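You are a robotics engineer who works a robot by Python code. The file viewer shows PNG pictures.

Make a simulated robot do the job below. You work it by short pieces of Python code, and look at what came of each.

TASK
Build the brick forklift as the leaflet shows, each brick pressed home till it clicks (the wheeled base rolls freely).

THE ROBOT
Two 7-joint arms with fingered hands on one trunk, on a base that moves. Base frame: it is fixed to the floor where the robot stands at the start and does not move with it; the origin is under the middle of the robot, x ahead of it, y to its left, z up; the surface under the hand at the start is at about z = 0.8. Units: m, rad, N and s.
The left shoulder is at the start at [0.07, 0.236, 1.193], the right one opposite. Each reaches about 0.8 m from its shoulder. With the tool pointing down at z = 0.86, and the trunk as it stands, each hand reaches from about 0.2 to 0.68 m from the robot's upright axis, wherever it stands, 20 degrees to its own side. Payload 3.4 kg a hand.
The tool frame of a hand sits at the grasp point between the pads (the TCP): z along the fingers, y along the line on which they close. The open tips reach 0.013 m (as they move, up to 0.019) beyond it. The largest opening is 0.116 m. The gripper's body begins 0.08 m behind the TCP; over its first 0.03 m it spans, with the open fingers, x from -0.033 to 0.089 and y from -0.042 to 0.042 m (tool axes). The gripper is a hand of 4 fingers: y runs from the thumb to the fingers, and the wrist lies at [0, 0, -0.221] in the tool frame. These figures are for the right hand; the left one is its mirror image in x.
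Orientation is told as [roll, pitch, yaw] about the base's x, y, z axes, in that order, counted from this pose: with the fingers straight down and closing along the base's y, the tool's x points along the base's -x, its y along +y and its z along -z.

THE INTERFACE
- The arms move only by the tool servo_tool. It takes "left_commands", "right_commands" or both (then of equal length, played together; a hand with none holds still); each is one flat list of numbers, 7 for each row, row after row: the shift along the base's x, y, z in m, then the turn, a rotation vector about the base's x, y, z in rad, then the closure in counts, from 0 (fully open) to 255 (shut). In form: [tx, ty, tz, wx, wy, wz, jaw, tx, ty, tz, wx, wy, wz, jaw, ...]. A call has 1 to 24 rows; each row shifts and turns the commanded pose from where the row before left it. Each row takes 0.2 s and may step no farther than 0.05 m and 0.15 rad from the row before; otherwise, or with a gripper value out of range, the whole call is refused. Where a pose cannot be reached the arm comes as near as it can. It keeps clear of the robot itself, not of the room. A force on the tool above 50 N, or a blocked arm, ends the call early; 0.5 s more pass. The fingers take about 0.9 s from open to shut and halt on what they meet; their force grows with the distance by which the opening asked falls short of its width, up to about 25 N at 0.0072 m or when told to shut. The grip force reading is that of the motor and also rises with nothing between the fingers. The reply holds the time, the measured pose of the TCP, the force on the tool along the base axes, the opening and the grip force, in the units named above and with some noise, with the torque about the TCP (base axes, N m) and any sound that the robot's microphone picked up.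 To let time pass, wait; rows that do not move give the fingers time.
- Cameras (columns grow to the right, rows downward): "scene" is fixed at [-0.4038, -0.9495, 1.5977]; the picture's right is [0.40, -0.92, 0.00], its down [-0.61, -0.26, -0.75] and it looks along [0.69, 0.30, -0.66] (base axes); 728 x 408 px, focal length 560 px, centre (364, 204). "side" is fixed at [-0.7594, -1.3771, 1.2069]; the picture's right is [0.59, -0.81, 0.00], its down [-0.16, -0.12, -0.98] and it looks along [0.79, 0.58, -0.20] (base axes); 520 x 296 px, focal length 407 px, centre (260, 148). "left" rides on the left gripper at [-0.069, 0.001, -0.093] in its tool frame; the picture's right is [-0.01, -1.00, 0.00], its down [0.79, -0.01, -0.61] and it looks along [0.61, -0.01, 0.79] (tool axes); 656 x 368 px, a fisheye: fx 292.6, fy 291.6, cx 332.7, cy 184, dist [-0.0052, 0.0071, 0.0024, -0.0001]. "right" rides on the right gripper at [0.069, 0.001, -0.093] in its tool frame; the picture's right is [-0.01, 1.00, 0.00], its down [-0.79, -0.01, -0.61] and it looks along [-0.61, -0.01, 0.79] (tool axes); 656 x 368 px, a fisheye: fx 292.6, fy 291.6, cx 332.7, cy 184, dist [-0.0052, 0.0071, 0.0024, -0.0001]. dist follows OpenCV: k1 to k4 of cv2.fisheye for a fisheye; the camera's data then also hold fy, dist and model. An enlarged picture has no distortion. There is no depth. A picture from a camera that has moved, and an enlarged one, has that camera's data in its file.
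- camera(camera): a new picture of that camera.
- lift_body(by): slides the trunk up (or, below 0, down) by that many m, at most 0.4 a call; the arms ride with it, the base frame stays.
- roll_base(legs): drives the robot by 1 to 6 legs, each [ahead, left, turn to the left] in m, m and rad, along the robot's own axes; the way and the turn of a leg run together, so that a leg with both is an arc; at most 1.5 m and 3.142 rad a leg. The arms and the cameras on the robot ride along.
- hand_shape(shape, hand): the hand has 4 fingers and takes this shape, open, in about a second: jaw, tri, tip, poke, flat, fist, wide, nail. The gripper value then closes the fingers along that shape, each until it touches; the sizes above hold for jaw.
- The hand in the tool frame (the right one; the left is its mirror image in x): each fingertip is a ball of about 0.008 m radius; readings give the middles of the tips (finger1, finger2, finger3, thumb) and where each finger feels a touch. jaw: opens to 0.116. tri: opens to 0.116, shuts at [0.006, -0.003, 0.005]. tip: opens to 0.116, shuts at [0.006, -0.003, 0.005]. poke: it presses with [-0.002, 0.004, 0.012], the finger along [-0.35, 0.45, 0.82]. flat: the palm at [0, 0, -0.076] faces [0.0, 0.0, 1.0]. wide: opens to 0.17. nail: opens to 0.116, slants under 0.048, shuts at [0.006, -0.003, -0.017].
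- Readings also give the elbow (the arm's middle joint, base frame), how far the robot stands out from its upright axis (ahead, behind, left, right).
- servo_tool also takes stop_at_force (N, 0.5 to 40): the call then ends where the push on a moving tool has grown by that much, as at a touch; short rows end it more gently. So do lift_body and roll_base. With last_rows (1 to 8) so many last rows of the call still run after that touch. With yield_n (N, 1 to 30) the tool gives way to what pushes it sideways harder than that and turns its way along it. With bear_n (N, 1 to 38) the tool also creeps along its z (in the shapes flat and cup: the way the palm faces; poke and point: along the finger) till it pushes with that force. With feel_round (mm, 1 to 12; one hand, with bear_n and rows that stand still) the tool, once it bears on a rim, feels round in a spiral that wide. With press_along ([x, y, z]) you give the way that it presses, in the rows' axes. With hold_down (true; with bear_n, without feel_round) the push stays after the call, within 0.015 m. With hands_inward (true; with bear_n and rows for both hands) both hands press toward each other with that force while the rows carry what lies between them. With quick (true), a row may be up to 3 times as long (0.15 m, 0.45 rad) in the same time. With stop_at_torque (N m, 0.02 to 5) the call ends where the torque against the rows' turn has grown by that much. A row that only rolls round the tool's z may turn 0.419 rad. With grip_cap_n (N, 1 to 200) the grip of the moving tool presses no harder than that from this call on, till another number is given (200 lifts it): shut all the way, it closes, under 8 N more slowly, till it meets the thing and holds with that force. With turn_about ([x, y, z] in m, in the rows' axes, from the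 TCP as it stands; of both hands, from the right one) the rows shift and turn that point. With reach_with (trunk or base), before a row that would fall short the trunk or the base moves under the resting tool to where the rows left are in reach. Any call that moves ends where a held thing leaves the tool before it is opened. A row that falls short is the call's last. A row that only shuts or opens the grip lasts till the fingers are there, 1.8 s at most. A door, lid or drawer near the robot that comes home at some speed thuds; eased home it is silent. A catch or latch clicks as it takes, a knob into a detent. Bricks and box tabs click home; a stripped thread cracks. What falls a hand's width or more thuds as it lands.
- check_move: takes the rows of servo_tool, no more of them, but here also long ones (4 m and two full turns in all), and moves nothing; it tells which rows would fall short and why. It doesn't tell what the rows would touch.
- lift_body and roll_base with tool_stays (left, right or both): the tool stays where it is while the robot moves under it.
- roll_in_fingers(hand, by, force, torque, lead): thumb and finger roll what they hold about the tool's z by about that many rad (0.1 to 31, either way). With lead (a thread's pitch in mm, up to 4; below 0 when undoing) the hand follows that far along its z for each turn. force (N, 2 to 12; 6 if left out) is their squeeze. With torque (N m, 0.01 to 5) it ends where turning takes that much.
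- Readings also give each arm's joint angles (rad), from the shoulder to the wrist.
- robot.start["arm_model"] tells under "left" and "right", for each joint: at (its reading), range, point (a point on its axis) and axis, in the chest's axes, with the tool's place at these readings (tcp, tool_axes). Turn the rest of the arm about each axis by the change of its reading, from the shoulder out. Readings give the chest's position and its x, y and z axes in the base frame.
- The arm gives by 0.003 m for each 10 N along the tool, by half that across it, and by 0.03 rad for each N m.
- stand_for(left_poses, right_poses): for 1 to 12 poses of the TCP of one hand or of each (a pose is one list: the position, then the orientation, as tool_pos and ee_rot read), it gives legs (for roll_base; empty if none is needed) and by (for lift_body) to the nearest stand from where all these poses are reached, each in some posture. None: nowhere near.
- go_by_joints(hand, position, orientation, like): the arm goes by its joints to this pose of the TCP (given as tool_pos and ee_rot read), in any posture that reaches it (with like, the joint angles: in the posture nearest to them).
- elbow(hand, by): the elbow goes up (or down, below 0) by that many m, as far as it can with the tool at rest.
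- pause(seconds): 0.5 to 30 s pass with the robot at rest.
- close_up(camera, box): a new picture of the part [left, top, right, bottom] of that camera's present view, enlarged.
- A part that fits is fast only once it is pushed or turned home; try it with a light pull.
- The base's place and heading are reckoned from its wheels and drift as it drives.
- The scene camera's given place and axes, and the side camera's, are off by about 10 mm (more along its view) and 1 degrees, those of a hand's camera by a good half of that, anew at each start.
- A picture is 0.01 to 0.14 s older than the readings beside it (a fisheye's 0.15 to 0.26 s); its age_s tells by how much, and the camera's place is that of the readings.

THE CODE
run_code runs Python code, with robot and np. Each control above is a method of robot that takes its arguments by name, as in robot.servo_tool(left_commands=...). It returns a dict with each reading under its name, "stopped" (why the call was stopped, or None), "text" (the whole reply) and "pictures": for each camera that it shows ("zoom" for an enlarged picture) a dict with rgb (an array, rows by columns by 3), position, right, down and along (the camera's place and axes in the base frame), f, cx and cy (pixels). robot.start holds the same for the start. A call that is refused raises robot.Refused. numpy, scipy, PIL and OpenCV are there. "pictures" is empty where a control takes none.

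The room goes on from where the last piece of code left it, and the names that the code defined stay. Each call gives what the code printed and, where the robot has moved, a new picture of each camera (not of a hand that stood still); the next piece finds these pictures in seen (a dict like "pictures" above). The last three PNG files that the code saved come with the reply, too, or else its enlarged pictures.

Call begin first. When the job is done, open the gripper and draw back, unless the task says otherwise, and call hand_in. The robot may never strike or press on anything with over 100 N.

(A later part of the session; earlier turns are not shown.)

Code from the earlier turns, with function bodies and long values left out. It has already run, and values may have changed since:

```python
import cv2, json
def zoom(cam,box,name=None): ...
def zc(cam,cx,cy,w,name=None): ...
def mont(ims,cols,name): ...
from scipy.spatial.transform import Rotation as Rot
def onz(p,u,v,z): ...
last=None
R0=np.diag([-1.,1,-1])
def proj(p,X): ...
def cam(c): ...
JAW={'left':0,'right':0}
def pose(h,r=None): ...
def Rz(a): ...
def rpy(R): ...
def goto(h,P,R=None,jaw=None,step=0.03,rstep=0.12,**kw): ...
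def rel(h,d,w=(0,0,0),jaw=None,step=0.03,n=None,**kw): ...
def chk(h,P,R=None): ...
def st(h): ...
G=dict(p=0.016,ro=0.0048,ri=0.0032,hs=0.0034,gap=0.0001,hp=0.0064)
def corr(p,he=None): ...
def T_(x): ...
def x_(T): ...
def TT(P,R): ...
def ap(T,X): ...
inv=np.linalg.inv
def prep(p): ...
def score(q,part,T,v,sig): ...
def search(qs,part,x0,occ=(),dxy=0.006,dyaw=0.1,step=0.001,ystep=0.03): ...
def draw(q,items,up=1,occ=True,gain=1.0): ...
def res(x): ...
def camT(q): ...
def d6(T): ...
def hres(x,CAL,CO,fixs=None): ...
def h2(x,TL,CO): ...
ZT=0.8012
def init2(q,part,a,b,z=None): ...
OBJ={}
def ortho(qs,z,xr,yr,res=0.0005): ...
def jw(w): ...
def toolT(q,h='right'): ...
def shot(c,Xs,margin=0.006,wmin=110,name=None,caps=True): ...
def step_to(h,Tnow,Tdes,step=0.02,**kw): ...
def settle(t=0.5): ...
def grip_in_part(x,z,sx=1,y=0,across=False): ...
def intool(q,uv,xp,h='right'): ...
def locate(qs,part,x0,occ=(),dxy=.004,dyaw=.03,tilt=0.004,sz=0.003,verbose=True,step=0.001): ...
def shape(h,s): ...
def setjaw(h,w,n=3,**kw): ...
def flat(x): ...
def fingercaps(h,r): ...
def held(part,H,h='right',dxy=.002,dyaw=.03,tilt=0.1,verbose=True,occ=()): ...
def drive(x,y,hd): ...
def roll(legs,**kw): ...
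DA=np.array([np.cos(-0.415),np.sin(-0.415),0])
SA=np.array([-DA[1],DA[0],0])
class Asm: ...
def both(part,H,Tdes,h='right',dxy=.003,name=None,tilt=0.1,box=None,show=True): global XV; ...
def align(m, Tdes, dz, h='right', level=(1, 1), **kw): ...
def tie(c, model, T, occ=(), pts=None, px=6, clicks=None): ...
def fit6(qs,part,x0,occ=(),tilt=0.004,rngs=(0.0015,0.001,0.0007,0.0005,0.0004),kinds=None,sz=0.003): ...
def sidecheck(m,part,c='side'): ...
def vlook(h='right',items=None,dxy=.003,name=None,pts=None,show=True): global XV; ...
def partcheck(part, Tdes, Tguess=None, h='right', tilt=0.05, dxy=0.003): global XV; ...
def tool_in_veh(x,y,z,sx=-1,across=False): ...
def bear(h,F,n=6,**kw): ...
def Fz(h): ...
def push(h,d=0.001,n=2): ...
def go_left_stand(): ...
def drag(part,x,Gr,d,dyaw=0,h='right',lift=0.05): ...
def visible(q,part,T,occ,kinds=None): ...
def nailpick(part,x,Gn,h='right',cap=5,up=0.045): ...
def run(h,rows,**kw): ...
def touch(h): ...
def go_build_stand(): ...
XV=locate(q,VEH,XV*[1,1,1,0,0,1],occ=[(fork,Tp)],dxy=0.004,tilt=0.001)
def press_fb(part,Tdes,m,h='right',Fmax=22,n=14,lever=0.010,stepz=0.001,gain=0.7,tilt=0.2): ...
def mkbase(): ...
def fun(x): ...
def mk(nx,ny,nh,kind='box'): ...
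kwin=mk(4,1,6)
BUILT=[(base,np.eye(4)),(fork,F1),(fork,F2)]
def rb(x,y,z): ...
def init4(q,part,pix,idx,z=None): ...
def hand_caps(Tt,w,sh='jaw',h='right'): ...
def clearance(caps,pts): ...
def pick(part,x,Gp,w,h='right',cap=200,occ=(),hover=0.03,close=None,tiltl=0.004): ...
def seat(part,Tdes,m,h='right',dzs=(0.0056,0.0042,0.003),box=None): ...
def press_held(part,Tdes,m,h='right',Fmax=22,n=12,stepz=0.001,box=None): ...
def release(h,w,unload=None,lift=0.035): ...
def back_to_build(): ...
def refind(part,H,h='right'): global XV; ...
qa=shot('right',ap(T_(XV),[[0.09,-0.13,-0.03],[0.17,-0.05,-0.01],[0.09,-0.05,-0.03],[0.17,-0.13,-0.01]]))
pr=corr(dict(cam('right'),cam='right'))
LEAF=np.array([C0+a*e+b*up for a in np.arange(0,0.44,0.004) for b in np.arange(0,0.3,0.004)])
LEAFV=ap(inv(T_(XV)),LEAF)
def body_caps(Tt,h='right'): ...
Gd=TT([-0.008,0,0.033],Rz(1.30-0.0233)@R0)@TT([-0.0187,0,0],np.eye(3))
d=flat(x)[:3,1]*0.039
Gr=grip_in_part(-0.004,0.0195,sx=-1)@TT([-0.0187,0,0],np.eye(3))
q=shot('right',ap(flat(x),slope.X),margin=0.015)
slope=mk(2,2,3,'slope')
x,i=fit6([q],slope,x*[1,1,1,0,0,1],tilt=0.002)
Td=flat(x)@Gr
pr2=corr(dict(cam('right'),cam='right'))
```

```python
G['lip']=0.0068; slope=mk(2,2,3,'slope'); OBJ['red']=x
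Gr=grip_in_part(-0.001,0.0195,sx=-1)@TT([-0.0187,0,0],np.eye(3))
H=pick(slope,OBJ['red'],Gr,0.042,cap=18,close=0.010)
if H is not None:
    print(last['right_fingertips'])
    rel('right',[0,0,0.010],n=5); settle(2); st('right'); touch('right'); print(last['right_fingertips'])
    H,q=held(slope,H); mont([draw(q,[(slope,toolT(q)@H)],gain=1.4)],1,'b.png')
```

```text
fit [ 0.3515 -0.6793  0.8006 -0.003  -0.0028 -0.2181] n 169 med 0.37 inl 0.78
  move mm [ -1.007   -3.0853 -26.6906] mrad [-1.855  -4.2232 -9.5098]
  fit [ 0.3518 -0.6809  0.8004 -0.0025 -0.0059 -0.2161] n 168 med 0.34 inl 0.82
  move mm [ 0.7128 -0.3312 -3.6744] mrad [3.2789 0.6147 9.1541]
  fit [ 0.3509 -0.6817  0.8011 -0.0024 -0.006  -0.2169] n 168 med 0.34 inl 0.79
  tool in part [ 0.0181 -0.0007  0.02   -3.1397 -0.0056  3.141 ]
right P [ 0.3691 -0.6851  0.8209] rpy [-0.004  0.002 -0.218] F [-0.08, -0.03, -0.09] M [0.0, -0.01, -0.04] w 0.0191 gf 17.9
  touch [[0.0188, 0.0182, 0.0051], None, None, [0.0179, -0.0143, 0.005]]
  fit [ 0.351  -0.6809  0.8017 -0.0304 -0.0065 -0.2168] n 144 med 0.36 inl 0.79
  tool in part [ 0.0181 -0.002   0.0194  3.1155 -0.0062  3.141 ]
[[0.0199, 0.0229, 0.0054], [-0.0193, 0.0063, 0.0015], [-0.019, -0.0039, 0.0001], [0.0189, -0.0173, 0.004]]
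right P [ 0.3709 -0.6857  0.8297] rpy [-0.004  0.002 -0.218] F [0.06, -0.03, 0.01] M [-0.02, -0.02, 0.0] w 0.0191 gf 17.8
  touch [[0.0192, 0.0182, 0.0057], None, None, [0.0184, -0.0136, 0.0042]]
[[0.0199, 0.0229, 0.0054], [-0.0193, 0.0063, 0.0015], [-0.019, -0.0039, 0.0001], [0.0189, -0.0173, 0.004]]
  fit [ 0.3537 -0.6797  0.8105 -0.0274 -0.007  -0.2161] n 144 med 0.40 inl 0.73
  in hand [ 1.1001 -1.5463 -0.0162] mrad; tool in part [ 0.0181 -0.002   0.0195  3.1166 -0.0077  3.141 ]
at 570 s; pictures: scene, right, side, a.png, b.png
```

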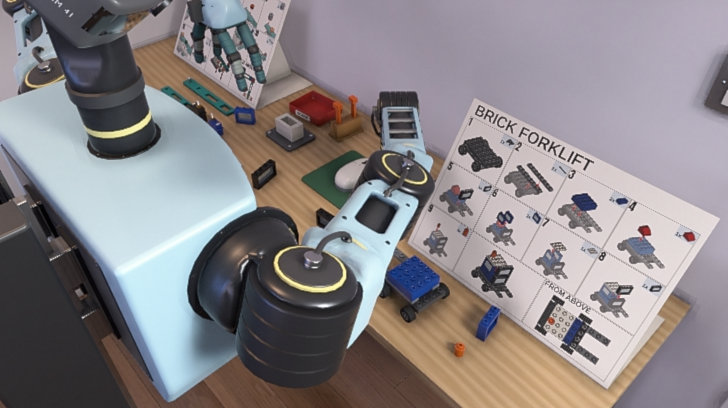

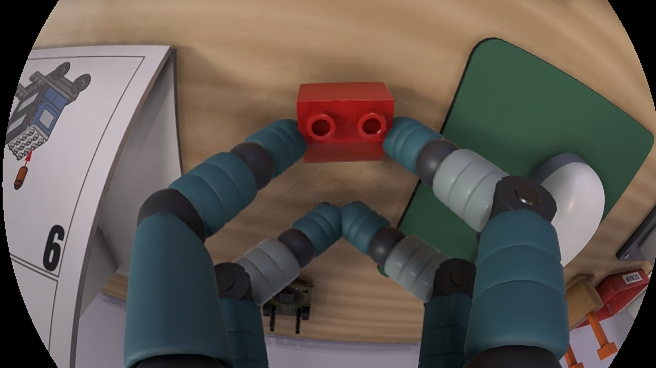

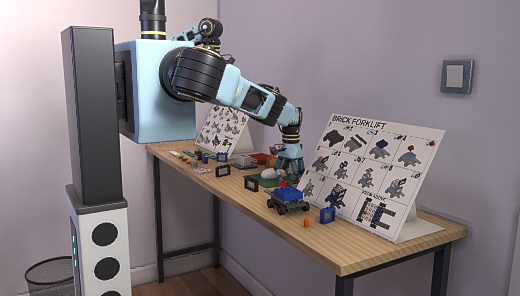

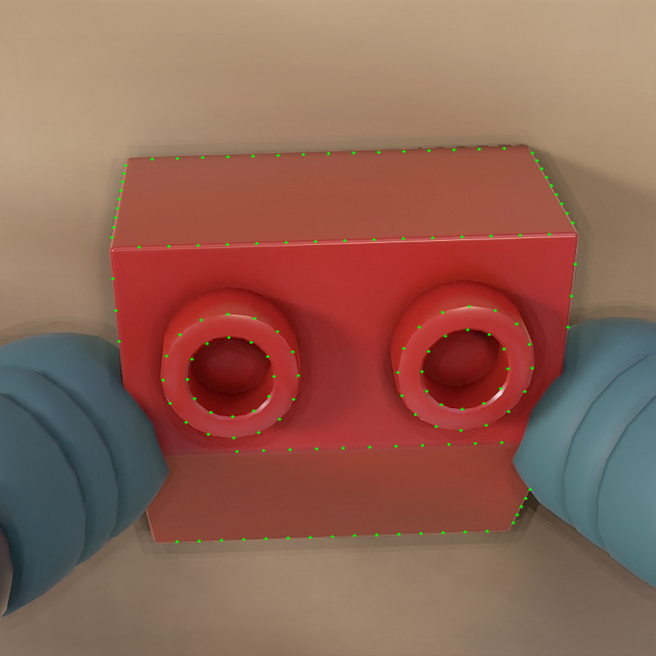

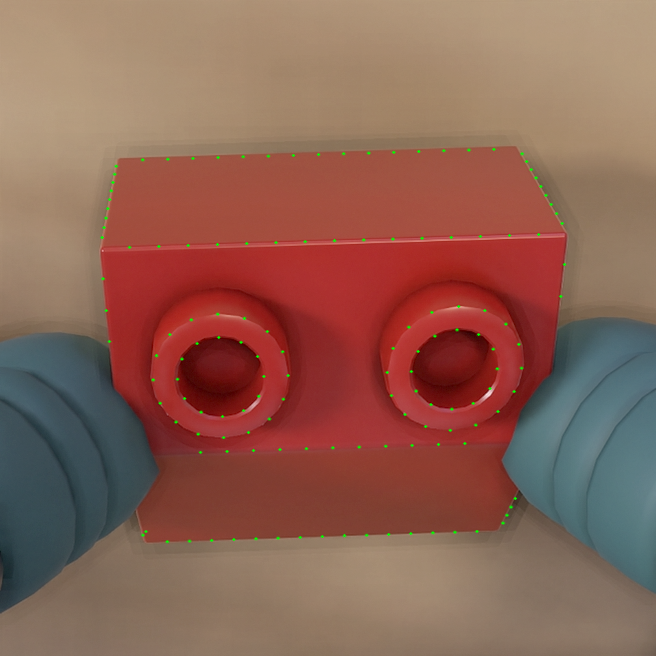

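```python
RS=TT([-0.016,0,0.0256],np.eye(3))
rel('right',[0,0,0.03]+SA*0.01,step=0.008); rel('right',np.array([0,0,0.065])-DA*0.07,step=0.012)
Td=T_(XV)@TT([0,0,0.03],np.eye(3))@RS@inv(H); print(rpy(Td[:3,:3]),Td[:3,3],pose('right')[0])
goto('right',None,Td[:3,:3]); goto('right',[*Td[:2,3],0.93],step=0.015); goto('right',Td[:3,3],step=0.012); settle()
m=both(slope,H,RS,dxy=0.005)
align(m,RS,0.009,step=0.005); settle(0.8)
m=both(slope,m['H'],RS); st('right')
mont([m['im'],sidecheck(m,slope)],2,'a.png')
mont([zc('scene',462,197,70),zc('scene',505,228,70),zc('side',355,158,60),zc('side',322,165,60)],2,'b.png')
```

```text
[0.0198 0.005  1.0618] [ 0.1906 -0.7844  0.9089] [ 0.3088 -0.6481  0.9273]
  fit [ 0.1806 -0.7994  0.8891  0.0117 -0.0036  1.0671] n 145 med 0.29 inl 0.86
  fit [ 0.1892 -0.7853  0.8333 -0.0039 -0.0035  1.0638] n 633 med 0.27 inl 0.92
  part off its seat (vehicle axes) mm [-0.32  0.49 30.2 ] mrad [15.6 -0.1  3.3]
  move mm [  0.4769   0.1823 -21.1822] mrad [ -7.6436 -13.6015  -3.3925]
  fit [ 0.1805 -0.8003  0.8688  0.0023 -0.0059  1.0664] n 143 med 0.25 inl 0.88
  fit [ 0.1886 -0.7857  0.8336 -0.0048 -0.0003  1.0633] n 562 med 0.32 inl 0.88
  part off its seat (vehicle axes) mm [-0.7  -0.19  9.63] mrad [ 7.1 -5.6  3.1]
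right P [ 0.1904 -0.7859  0.8879] rpy [0.006 0.007 1.065] F [0.13, 0.35, -0.09] M [-0.02, -0.01, -0.03] w 0.0187 gf 18.4
  tied side (np.float64(-2.0), np.float64(2.0)) n 921 med 0.54 inl 0.77
at 583 s; pictures: scene, right, side, a.png, b.png
```

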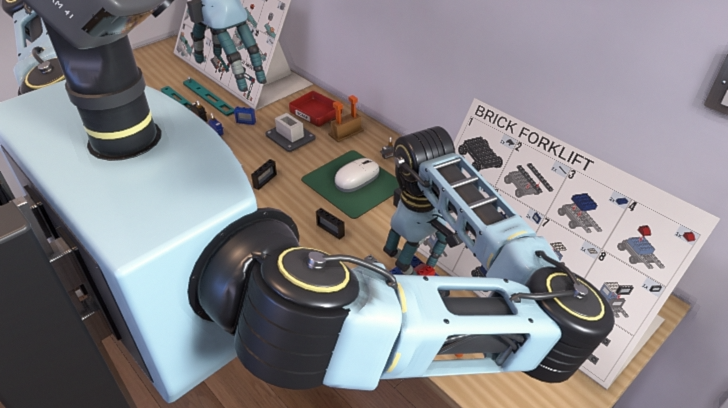

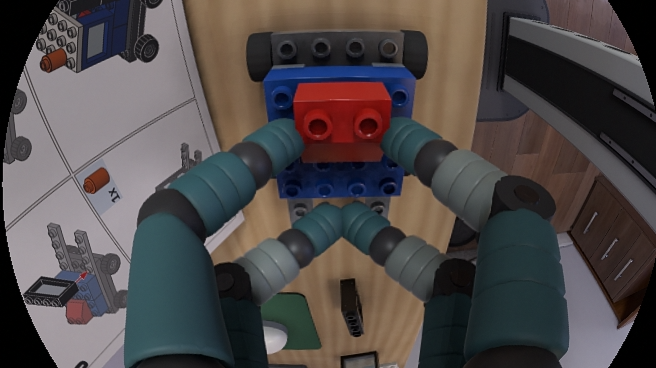

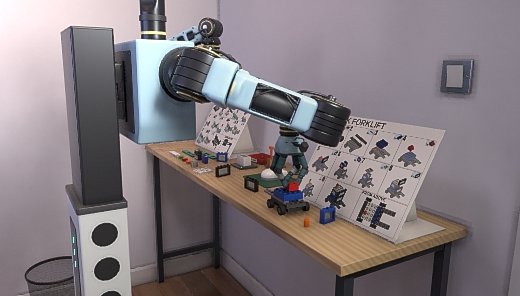

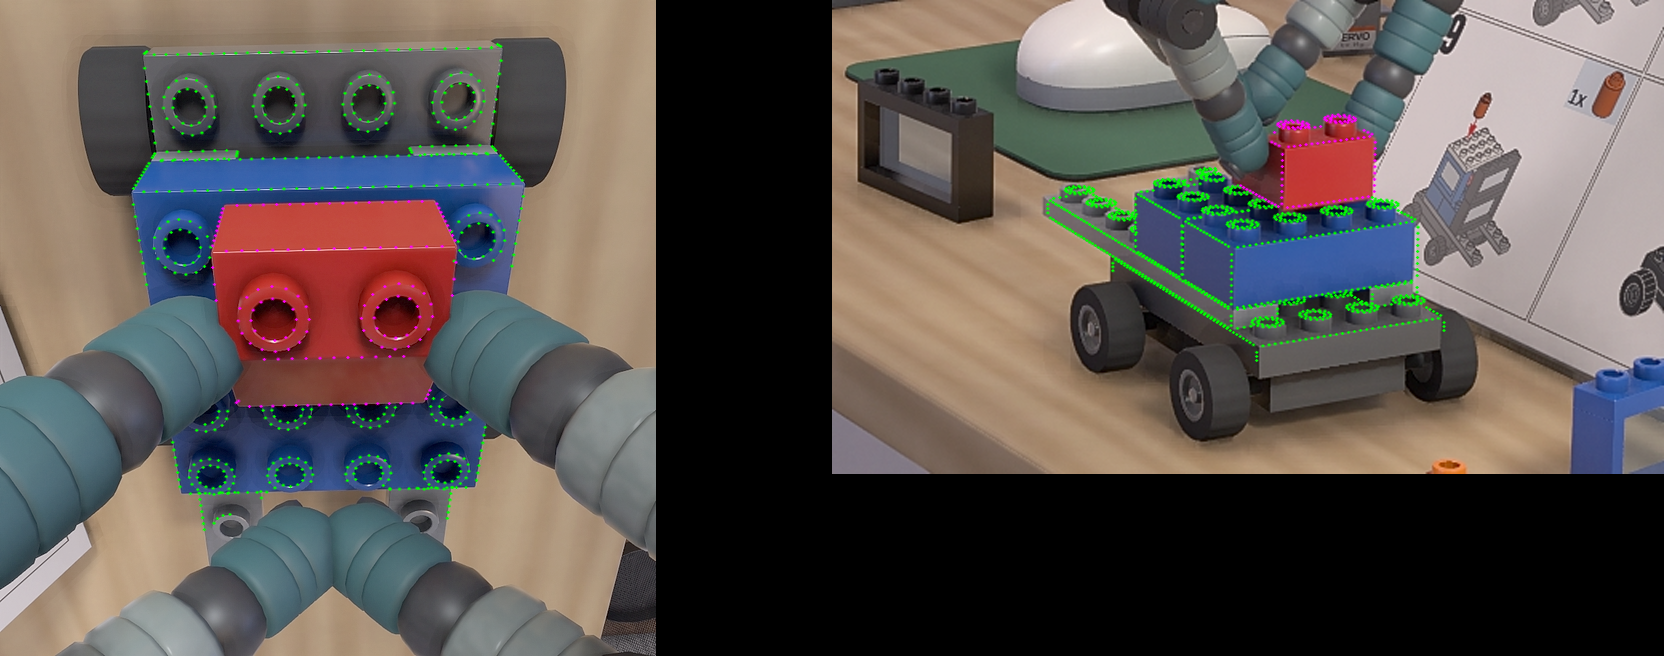

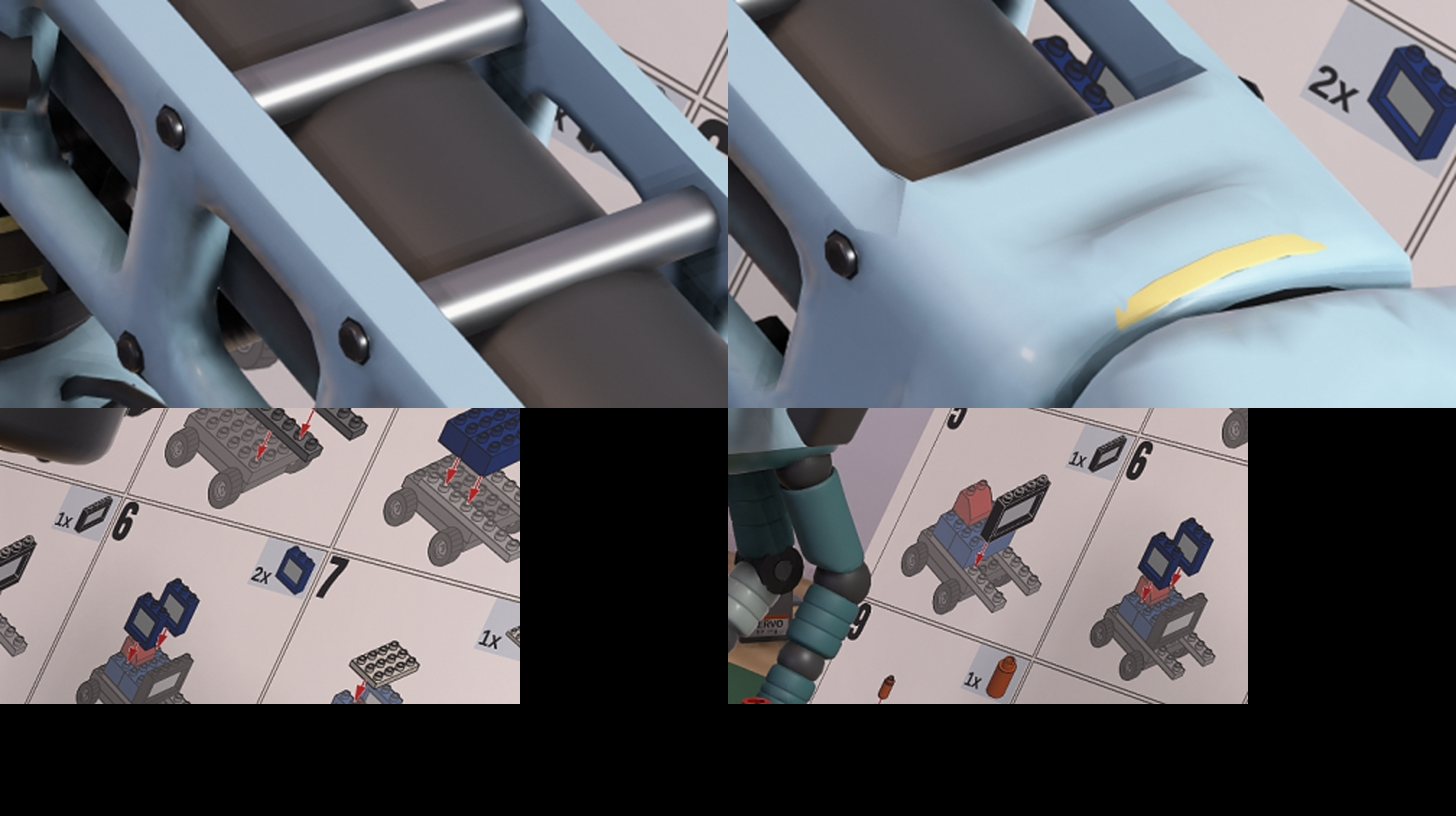

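```python
z5=corr(dict(zoom('right',[10,215,130,335]),cam='right'))
# view it square-on to the leaflet
Tv=T_(XV); LW=ap(Tv,LEAFV); nu=75; C0=LW[0]; e=(LW[nu]-LW[0])/0.004; up=(LW[1]-LW[0])/0.004
a,b=np.meshgrid(np.arange(0.0,0.125,0.00015),np.arange(0.2,0.085,-0.00015))
uv=proj(z5,C0+a[...,None]*e+b[...,None]*up).astype(np.float32)
mont([cv2.remap(np.ascontiguousarray(z5['rgb']),uv[...,0],uv[...,1],cv2.INTER_CUBIC),z5],2,'a.png')
```

```text
at 583 s; pictures: a.png
```

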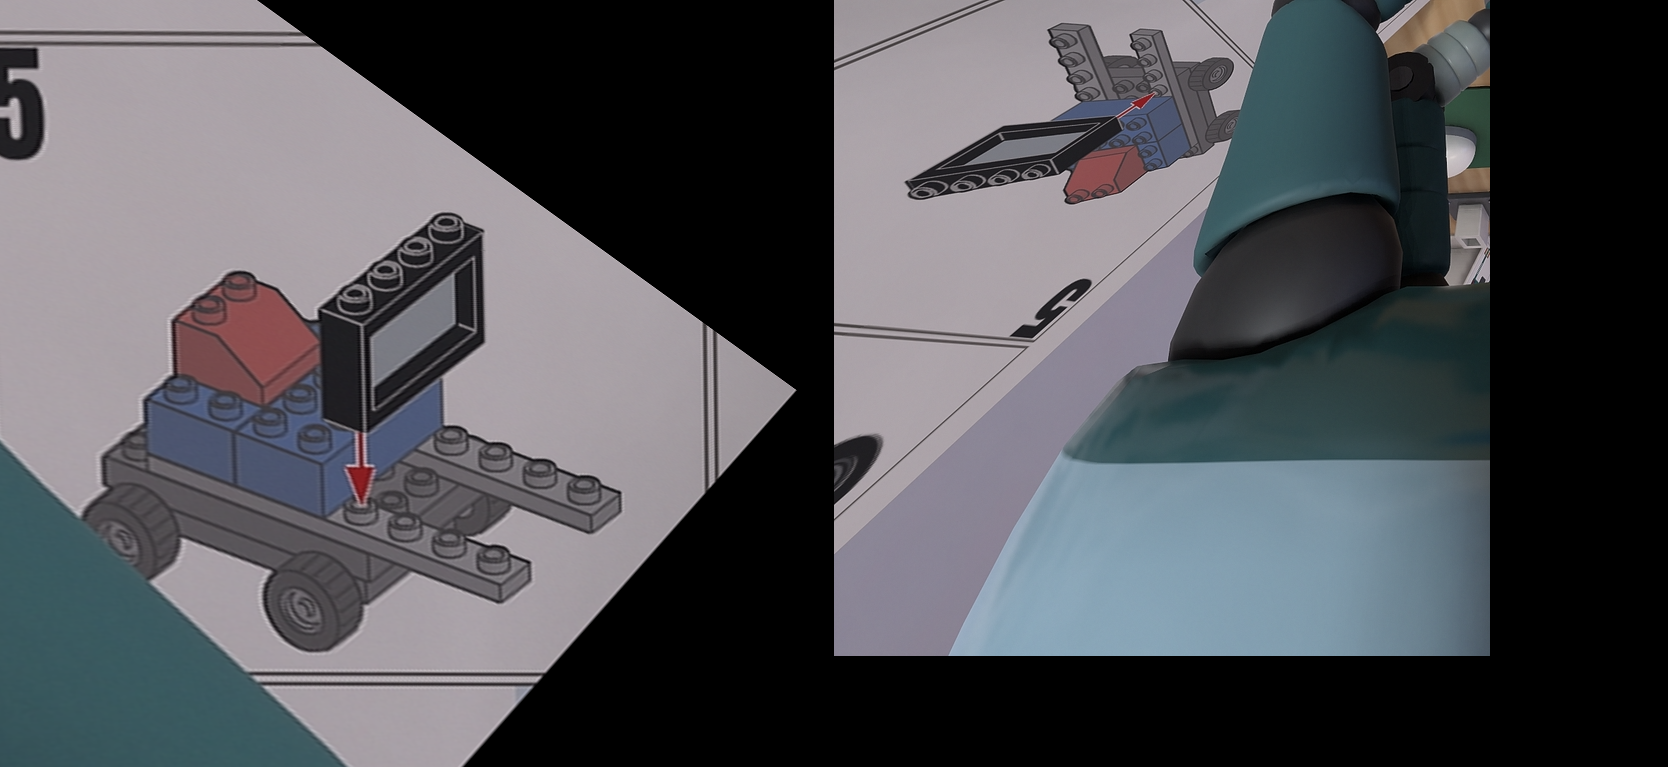

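```python
m=seat(slope,RS,m,dzs=(0.0065,0.0052,0.0042,0.003))
c=False
if np.abs(m['e'][:2]).max()<0.0008: m,c=press_held(slope,RS,m,Fmax=18)
touch('right')
mont([m['im'],sidecheck(m,slope)],2,'a.png')
```

```text
move mm [ 0.2292  0.6655 -3.1289] mrad [ 0.0079  0.0066 -3.0941]
  part off its seat (vehicle axes) mm [ 0.04 -0.23  6.14] mrad [ 7.  -8.5  2.6]
   F [-0.  -0.2 -0.2]
  move mm [-0.1734  0.0499 -0.9442] mrad [ 0.0027  0.0073 -2.5569]
  part off its seat (vehicle axes) mm [0.62 0.07 5.41] mrad [ 8.4 -3.9 -5.5]
   F [ 0.   0.2 -0.2]
  move mm [-0.3169 -0.5191 -1.2163] mrad [-0.0211 -0.0214  5.4754]
  part off its seat (vehicle axes) mm [-0.04 -0.03  3.99] mrad [ 9.4 -4.2  4.4]
   F [-0.1  0.2  0.2]
  move mm [ 0.0632 -0.0003 -0.9945] mrad [ 0.0032  0.0076 -4.4173]
  part off its seat (vehicle axes) mm [-0.04 -0.02  3.54] mrad [ 7.1 -8.3  0.5]
   F [-0.8  0.3  1.6]
 F [-0.9  0.3  3.4] w 0.0187  part off its seat (vehicle axes) mm [-0.09 -0.03  3.47] mrad [  9.5 -11.3   0.1]
      tool in part [ 0.0182 -0.001   0.0189  3.1412 -0.0136 -3.1414]
 F [-0.8  0.3  5.4] w 0.0187  part off its seat (vehicle axes) mm [-0.03 -0.03  3.28] mrad [ 9.8 -9.  -0.2]
      tool in part [ 0.0182 -0.0009  0.0188 -3.1411 -0.0142 -3.1411]
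 F [ 0.5 -0.1  6.2] w 0.0188  part off its seat (vehicle axes) mm [-0.06 -0.03  3.24] mrad [ 8.2 -9.8 -1.1]
      tool in part [ 0.0182 -0.0008  0.0187  3.141  -0.0148 -3.1398]
 F [-0.4  0.3  8. ] w 0.0188  part off its seat (vehicle axes) mm [-0.1  -0.02  3.13] mrad [ 9.6 -9.6 -0.8]
      tool in part [ 0.0182 -0.0008  0.0185 -3.1405 -0.0152 -3.1406]
 F [-0.6  0.4 10.4] w 0.0188  part off its seat (vehicle axes) mm [-0.07 -0.02  2.81] mrad [13.2 -3.9 -0.5]
      tool in part [ 0.0182 -0.0008  0.0184 -3.1372 -0.0102 -3.1409]
 F [-0.3  0.6  9.2] w 0.0188  part off its seat (vehicle axes) mm [-0.06 -0.01  1.96] mrad [14.4  3.3 -0.3]
      tool in part [ 0.0182 -0.0008  0.0186 -3.1363 -0.0043 -3.1412]
 F [ 0.6 -0.5  9.4] w 0.0188  part off its seat (vehicle axes) mm [-0.04  0.01  1.29] mrad [11.1  2.3 -0.8]
      tool in part [ 0.0182 -0.0007  0.0185 -3.1383 -0.0064 -3.1401]
  > heard: click
 F [ 0.5 -0.2 10.3] w 0.0191  part off its seat (vehicle axes) mm [0.01 0.03 0.27] mrad [  8.1 -10.7  -0.6]
      tool in part [ 0.0182 -0.0007  0.0182 -3.1405 -0.0201 -3.1405]
  touch [[0.019, 0.0173, 0.0045], None, None, [0.0171, -0.0157, 0.005]]
  tied side (np.float64(2.0), np.float64(-3.0)) n 781 med 0.57 inl 0.75
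at 600 s; pictures: scene, right, side, a.png
```

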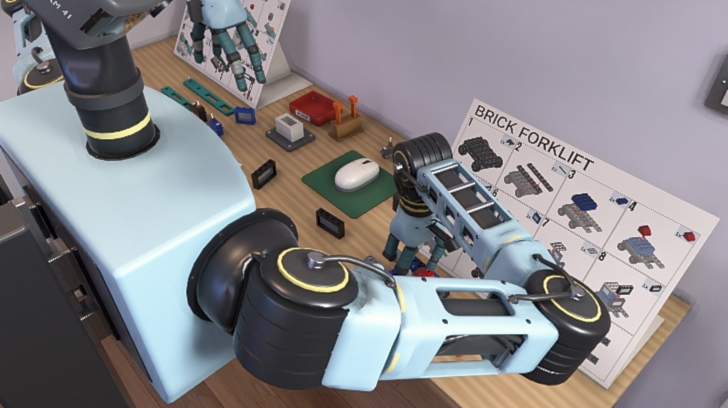

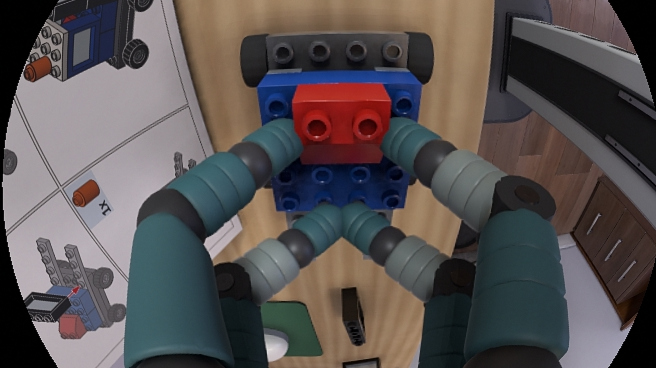

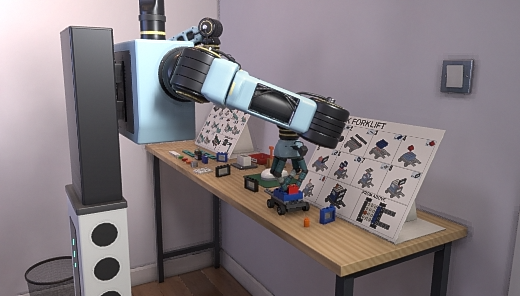

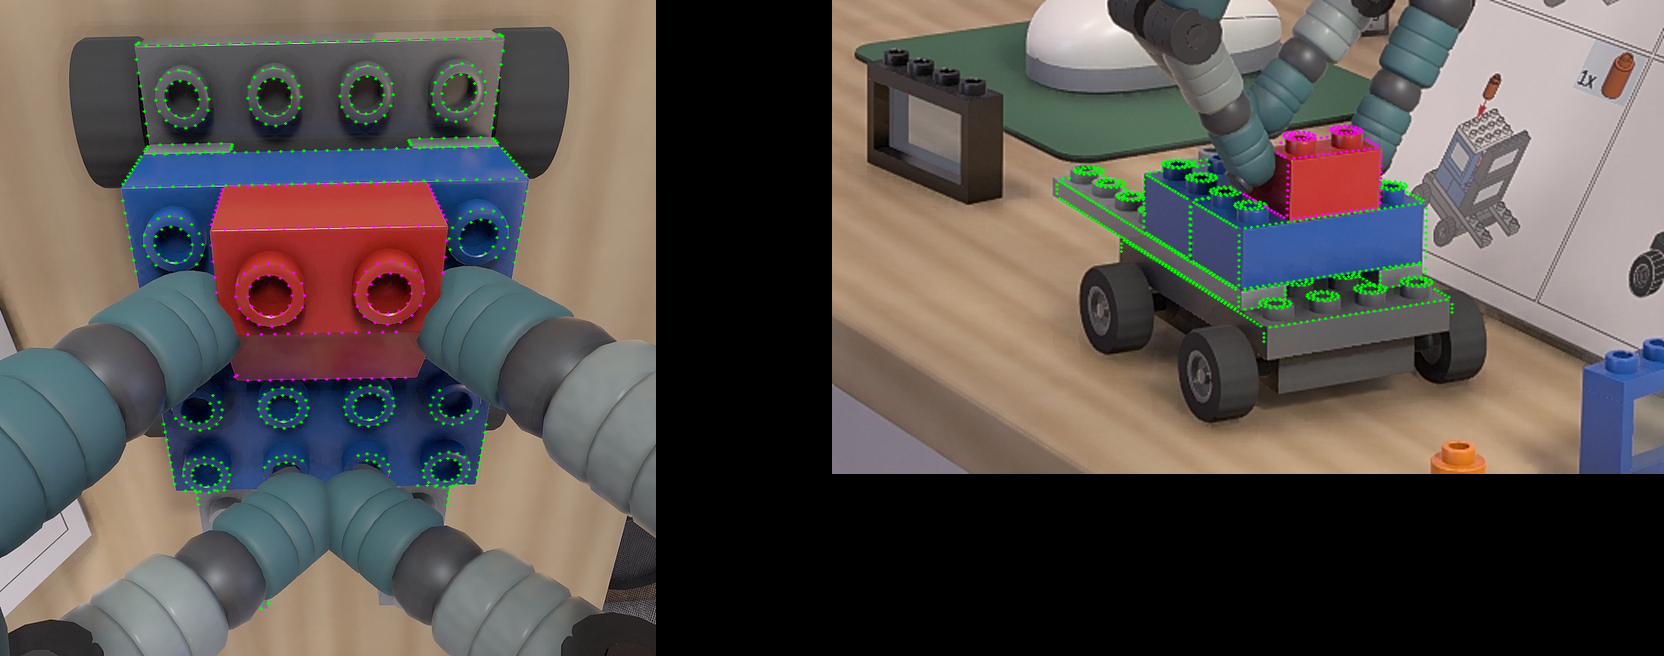

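```python
m,c=press_held(slope,RS,m,n=2,Fmax=14)
release('right',0.046,unload=(Fz('right')-0.5)*0.00042); setjaw('right',0.07)
m=partcheck(slope,RS); im1=m['im']
BUILT.append((slope,RS)); VEH=Asm(BUILT)
rel('right',[0,0,0.02])
Td=T_(XV)@tool_in_veh(0.215,0.01,0.085); print(chk('right',Td[:3,3],Td[:3,:3]).split('\n')[0]); goto('right',Td[:3,3]+[0,0,.02],Td[:3,:3]); goto('right',Td[:3,3]); settle()
qa=shot('right',ap(T_(XV),[[0.18,-0.02,-0.03],[0.26,0.04,0.01],[0.18,0.04,0.01],[0.26,-0.02,-0.03]]))
mont([im1,qa],2,'a.png')
```

```text
F [-0.3  0.3 11.1] w 0.0191  part off its seat (vehicle axes) mm [-0.02  0.02  0.26] mrad [ 5.3 -9.8 -0.9]
      tool in part [ 0.0182 -0.0008  0.0181  3.1398 -0.0203 -3.1404]
 F [ 0.3 -0.3 13.8] w 0.019  part off its seat (vehicle axes) mm [-0.01  0.04  0.2 ] mrad [  4.6 -10.2  -0.1]
      tool in part [ 0.0182 -0.0006  0.0179  3.1404 -0.0214 -3.1409]
  unloaded [-0.6  0.3  3.6]
  touch None
  off its seat mm [-0.07  0.01  0.45] mrad [ 6.  -6.9 -0. ] | n 1018 169 inl 0.94 0.98
every row is in reach
at 616 s; pictures: scene, right, side, a.png
```

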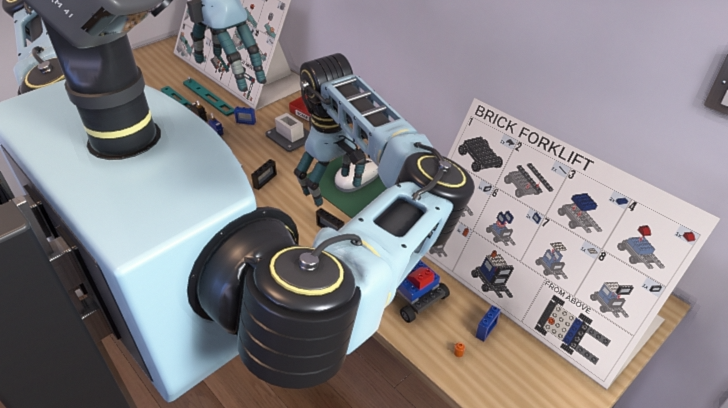

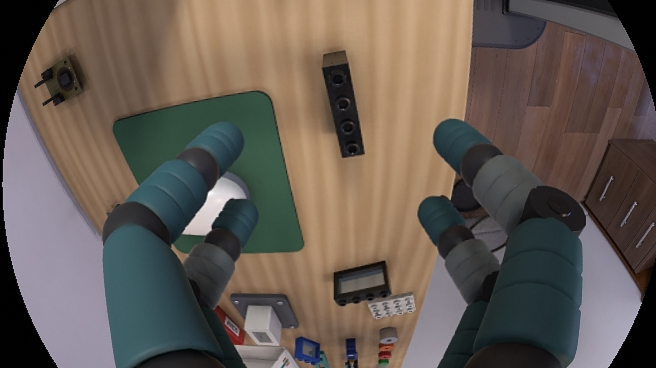

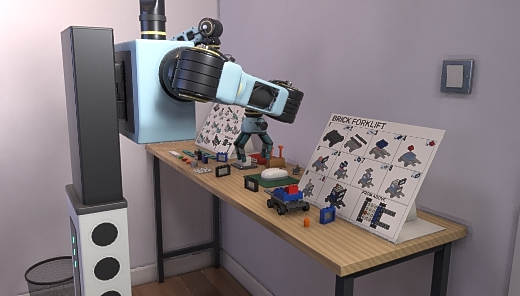

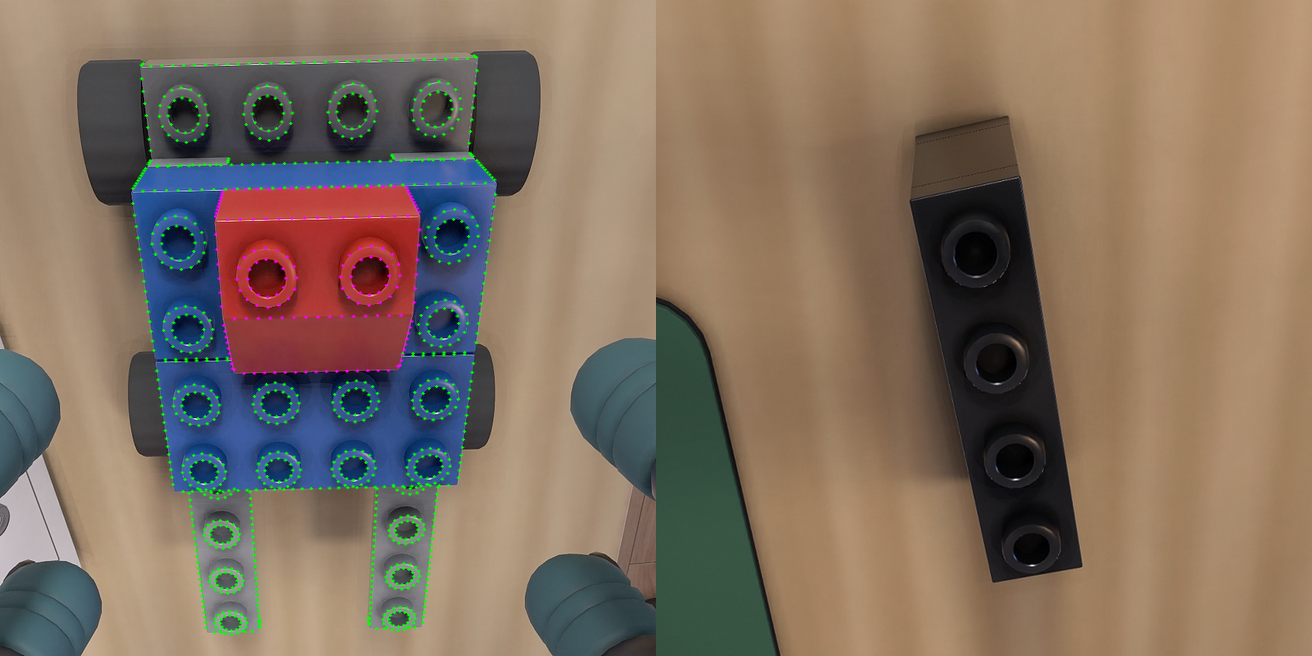

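```python
xk=init4(qa,kwin,[(319,252),(375,545)],[0,3]); xk=locate(qa,kwin,xk); OBJ['k2']=xk
def toppress(xy,ztop,F,part,Tdes,h='right',pair=0.0187,yaw=0.0):
    # shut tips onto a top at (x,y) of the vehicle; pair: tool x of the point that presses
    Gt=lambda z: TT([xy[0],xy[1],z],Rz(yaw)@R0)@TT([-pair,0,0],np.eye(3))
    Td=T_(XV)@Gt(ztop+0.014+0.022)
    goto(h,Td[:3,3]+[0,0,0.03],Td[:3,:3],jaw=255,grip_cap_n=200); goto(h,Td[:3,3],step=0.012); settle()
    q,Tv,_=vlook(h,show=False)
    step_to(h,toolT(q,h),Tv@Gt(ztop+0.014+0.003),step=0.005,stop_at_force=3)
    rel(h,[0,0,-0.008],n=16,stop_at_force=3)
    for k in range(14):
        r=run(h,[[0,0,-0.0007,0,0,0,JAW[h]]]*2+[[0,0,0,0,0,0,JAW[h]]]*3)
        if Fz(h)>F or r['stopped']: break
    st(h); q,Tv,_=vlook(h,show=False); print('  vehicle',XV,'tool',x_(inv(Tv)@toolT(q,h)))
    rel(h,[0,0,0.012],n=8); rel(h,[0,0,0.02])
toppress((-0.021,0),0.0256+0.0192+0.004,19,slope,RS)
setjaw('right',0.08)
sv=BUILT.pop(); VEH=Asm(BUILT)
for (x,y,z,dyaw) in [(0.0,0.0,0.085,0),(-0.01,0.0,0.085,-1.4)]:
    Td=T_(XV)@tool_in_veh(x,y,z); goto('right',Td[:3,3],Rz(dyaw)@Td[:3,:3]); settle(); m=partcheck(slope,RS,tilt=0.004)
mont([m['im'],sidecheck(m,slope)],2,'a.png')
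BUILT.append(sv); VEH=Asm(BUILT)
```

```text
fit [ 0.2837 -0.583   0.7997  0.0002 -0.0127  1.2413] n 242 med 0.26 inl 0.89
  move mm [ -0.072   -1.0068 -18.7856] mrad [ 0.071  -2.1304  0.1014]
  STOPPED stopped in row 13 (right hand): the force on the tool changed by as much as was asked; the commanded pose now 
right P [ 0.1879 -0.7863  0.8949] rpy [-0.002  0.009  1.055] F [-2.0, 1.03, 19.33] M [-0.26, 0.28, -0.06] w 0.0001 gf 25.3
  vehicle [ 0.1874 -0.7843  0.8341 -0.0024 -0.0031  1.0582] tool [-0.0019  0.0003  0.0608  3.1397 -0.0093  3.141 ]
  off its seat mm [-0.09  0.    0.49] mrad [ 5.8 -6.6  0.5] | n 1031 169 inl 0.94 0.97
  off its seat mm [-0.03  0.31  0.68] mrad [ 5.3 -3.5 -1.8] | n 1127 155 inl 0.97 0.97
  tied side (np.float64(-6.0), np.float64(1.0)) n 844 med 0.55 inl 0.75
at 639 s; pictures: scene, right, side, a.png
```

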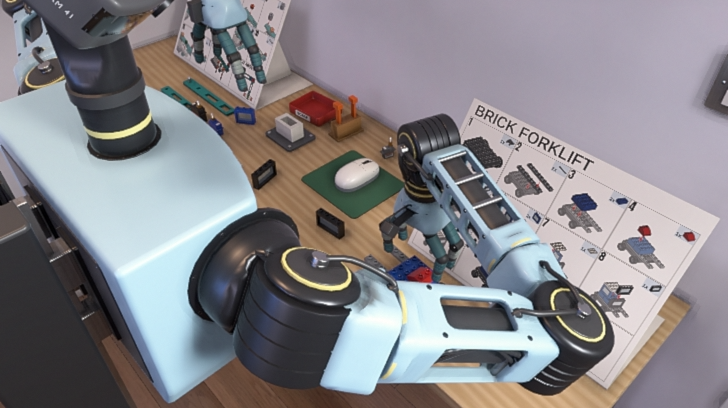

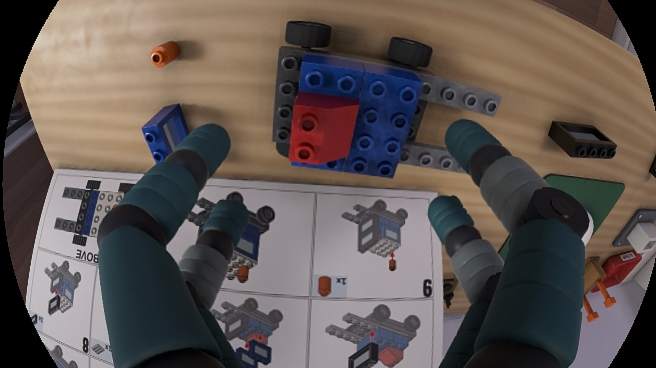

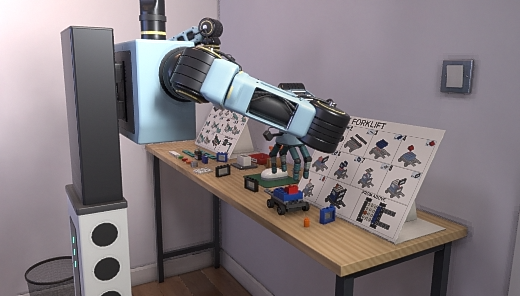

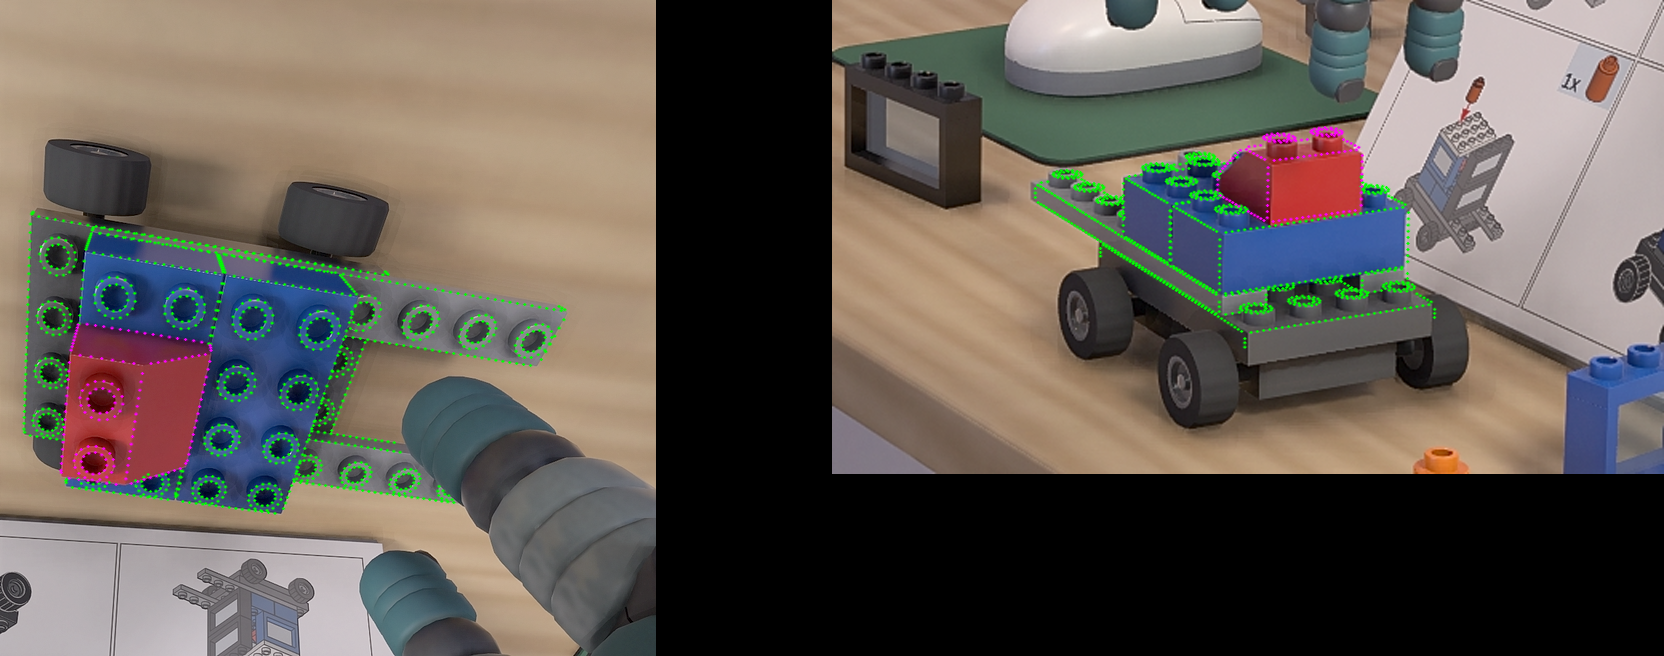

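```python
Gk=grip_in_part(0,0.0405,sx=-1); Td=flat(OBJ['k2'])@Gk
rel('right',[0,0,0.02]); goto('right',[*Td[:2,3],0.935],Td[:3,:3],jaw=jw(0.028))
H=pick(kwin,OBJ['k2'],Gk,0.028,cap=20)
if H is not None:
    rel('right',[0,0,0.010],n=5); settle(1); st('right'); touch('right')
    H,q=held(kwin,H); mont([draw(q,[(kwin,toolT(q)@H)],gain=1.8)],1,'b.png')
```

```text
fit [ 0.2839 -0.5822  0.8009 -0.0007 -0.0117  1.2397] n 233 med 0.26 inl 0.90
  move mm [ -0.4214  -0.3509 -24.6088] mrad [-0.8664  0.442  -1.2708]
  fit [ 0.2827 -0.5828  0.8012 -0.0022 -0.0092  1.2415] n 230 med 0.30 inl 0.91
  move mm [ 0.3174  0.1077 -4.2962] mrad [ 0.1798  1.1664 -0.6842]
  fit [ 0.2835 -0.5818  0.8011 -0.0025 -0.0101  1.2394] n 230 med 0.27 inl 0.90
  tool in part [-0.      0.0001  0.0413  3.1402 -0.0091 -3.1407]
right P [ 0.2829 -0.5822  0.841 ] rpy [-0.003 -0.003  1.24 ] F [-0.16, -0.09, 0.08] M [0.02, -0.01, -0.02] w 0.0111 gf 19.6
  touch [[0.0188, 0.0075, 0.0043], [-0.0181, 0.0086, 0.004], [-0.0189, -0.0077, 0.0041], [0.0184, -0.0074, 0.0041]]
  fit [ 0.2836 -0.5823  0.8025 -0.0049 -0.0097  1.237 ] n 198 med 0.30 inl 0.87
  tool in part [ 0.0003  0.0002  0.0398  3.1379 -0.0088 -3.1387]
right P [ 0.2827 -0.5833  0.8505] rpy [-0.003 -0.003  1.24 ] F [0.12, 0.13, -0.21] M [0.0, -0.02, -0.02] w 0.0111 gf 19.5
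  touch [[0.0193, 0.0089, 0.0051], [-0.019, 0.0073, 0.0049], [-0.019, -0.0066, 0.0044], [0.0178, -0.0083, 0.0038]]
  fit [ 0.2829 -0.5835  0.8119 -0.0046 -0.007   1.238 ] n 198 med 0.24 inl 0.86
  in hand [-0.3257  2.4277  0.0448] mrad; tool in part [ 0.0004  0.0002  0.0397  3.1375 -0.0063 -3.1387]
at 655 s; pictures: scene, right, side, a.png, b.png
```

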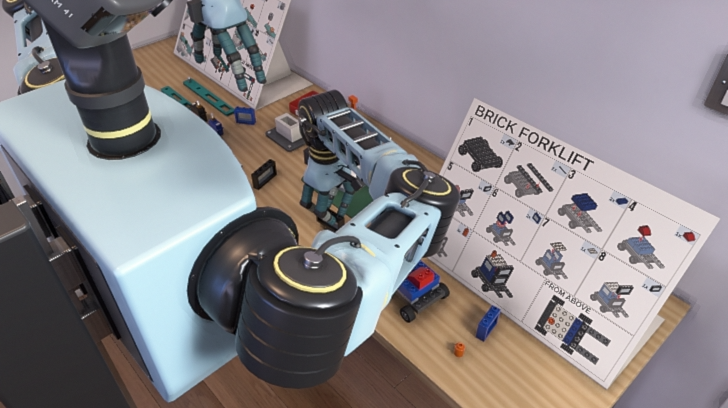

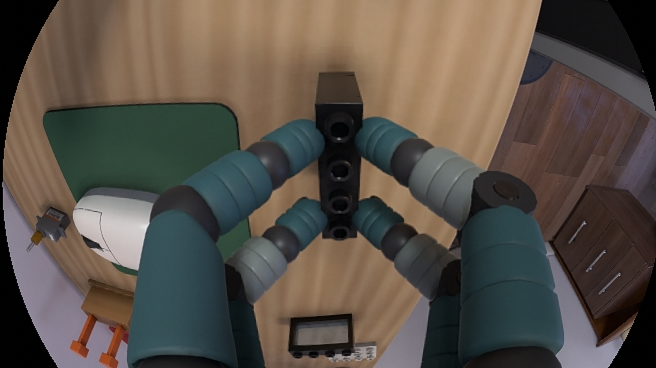

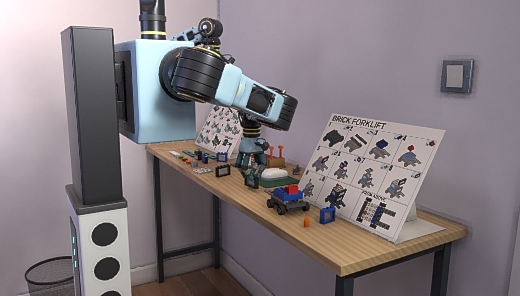

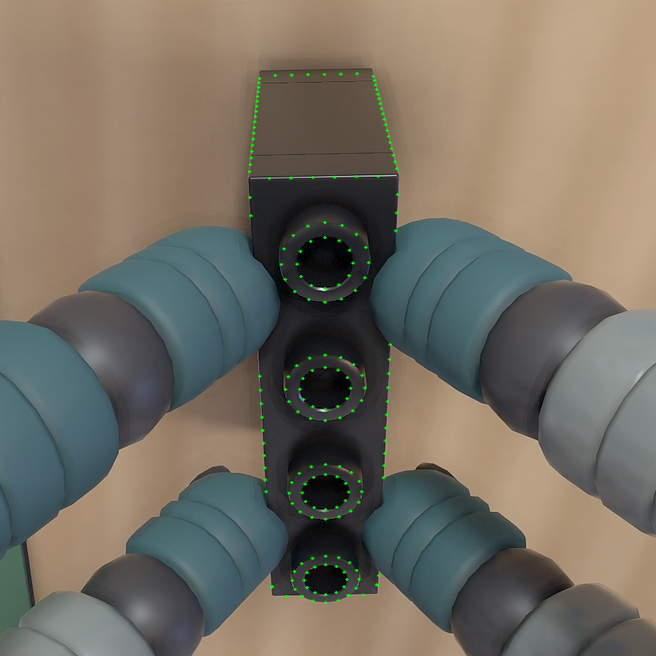

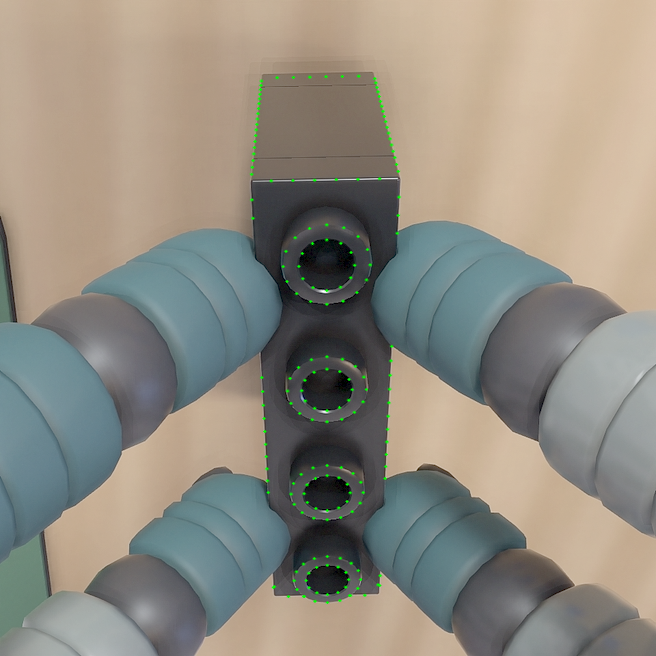

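```python
K1=TT([0.040,0,0.0064],Rz(-np.pi/2))
BIASK=TT([0,0,0.038],np.eye(3))@TT([0,0,0],Rot.from_rotvec([0,-0.008,0]).as_matrix())@TT([0,0,-0.038],np.eye(3))
K1a=K1@BIASK
rel('right',[0,0,0.085],step=0.012)
Td=T_(XV)@TT([0.004,0,0.04],np.eye(3))@K1a@inv(H); print(rpy(Td[:3,:3]),Td[:3,3])
goto('right',[*Td[:2,3],0.94],Td[:3,:3],step=0.012); goto('right',Td[:3,3],step=0.01); settle()
m=both(kwin,H,K1a,dxy=0.005)
align(m,TT([0.0025,0,0],np.eye(3))@K1a,0.009,step=0.004,stop_at_force=2.5); settle(0.8)
m=both(kwin,m['H'],K1a); st('right')
mont([m['im'],sidecheck(m,kwin)],2,'a.png')
```

```text
[ 0.0044 -0.0053 -0.5094] [ 0.2101 -0.749   0.9194]
  fit [ 0.2096 -0.7487  0.879  -0.0268 -0.008  -0.4999] n 191 med 0.26 inl 0.90
  fit [ 0.1886 -0.7856  0.833  -0.0057 -0.0021  1.0597] n 702 med 0.30 inl 0.95
  part off its seat (vehicle axes) mm [ 2.54 -0.25 39.52] mrad [ 5.6 29.  11. ]
  move mm [ -0.7841  -0.827  -30.5   ] mrad [ 22.6042 -19.0125 -10.8568]
  fit [ 0.2093 -0.7474  0.8499  0.0183 -0.0175 -0.5179] n 199 med 0.27 inl 0.95
  fit [ 0.1876 -0.7846  0.8338 -0.0035 -0.0039  1.0598] n 723 med 0.32 inl 0.95
  part off its seat (vehicle axes) mm [ 3.13 -0.43  9.55] mrad [ -6.  -14.4  -6.7]
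right P [ 0.2107 -0.7479  0.888 ] rpy [ 0.024 -0.016 -0.52 ] F [0.26, -0.08, 0.01] M [-0.02, 0.05, 0.01] w 0.0116 gf 20.0
  tied side (np.float64(5.0), np.float64(1.0)) n 946 med 0.64 inl 0.71
at 665 s; pictures: scene, right, side, a.png
```

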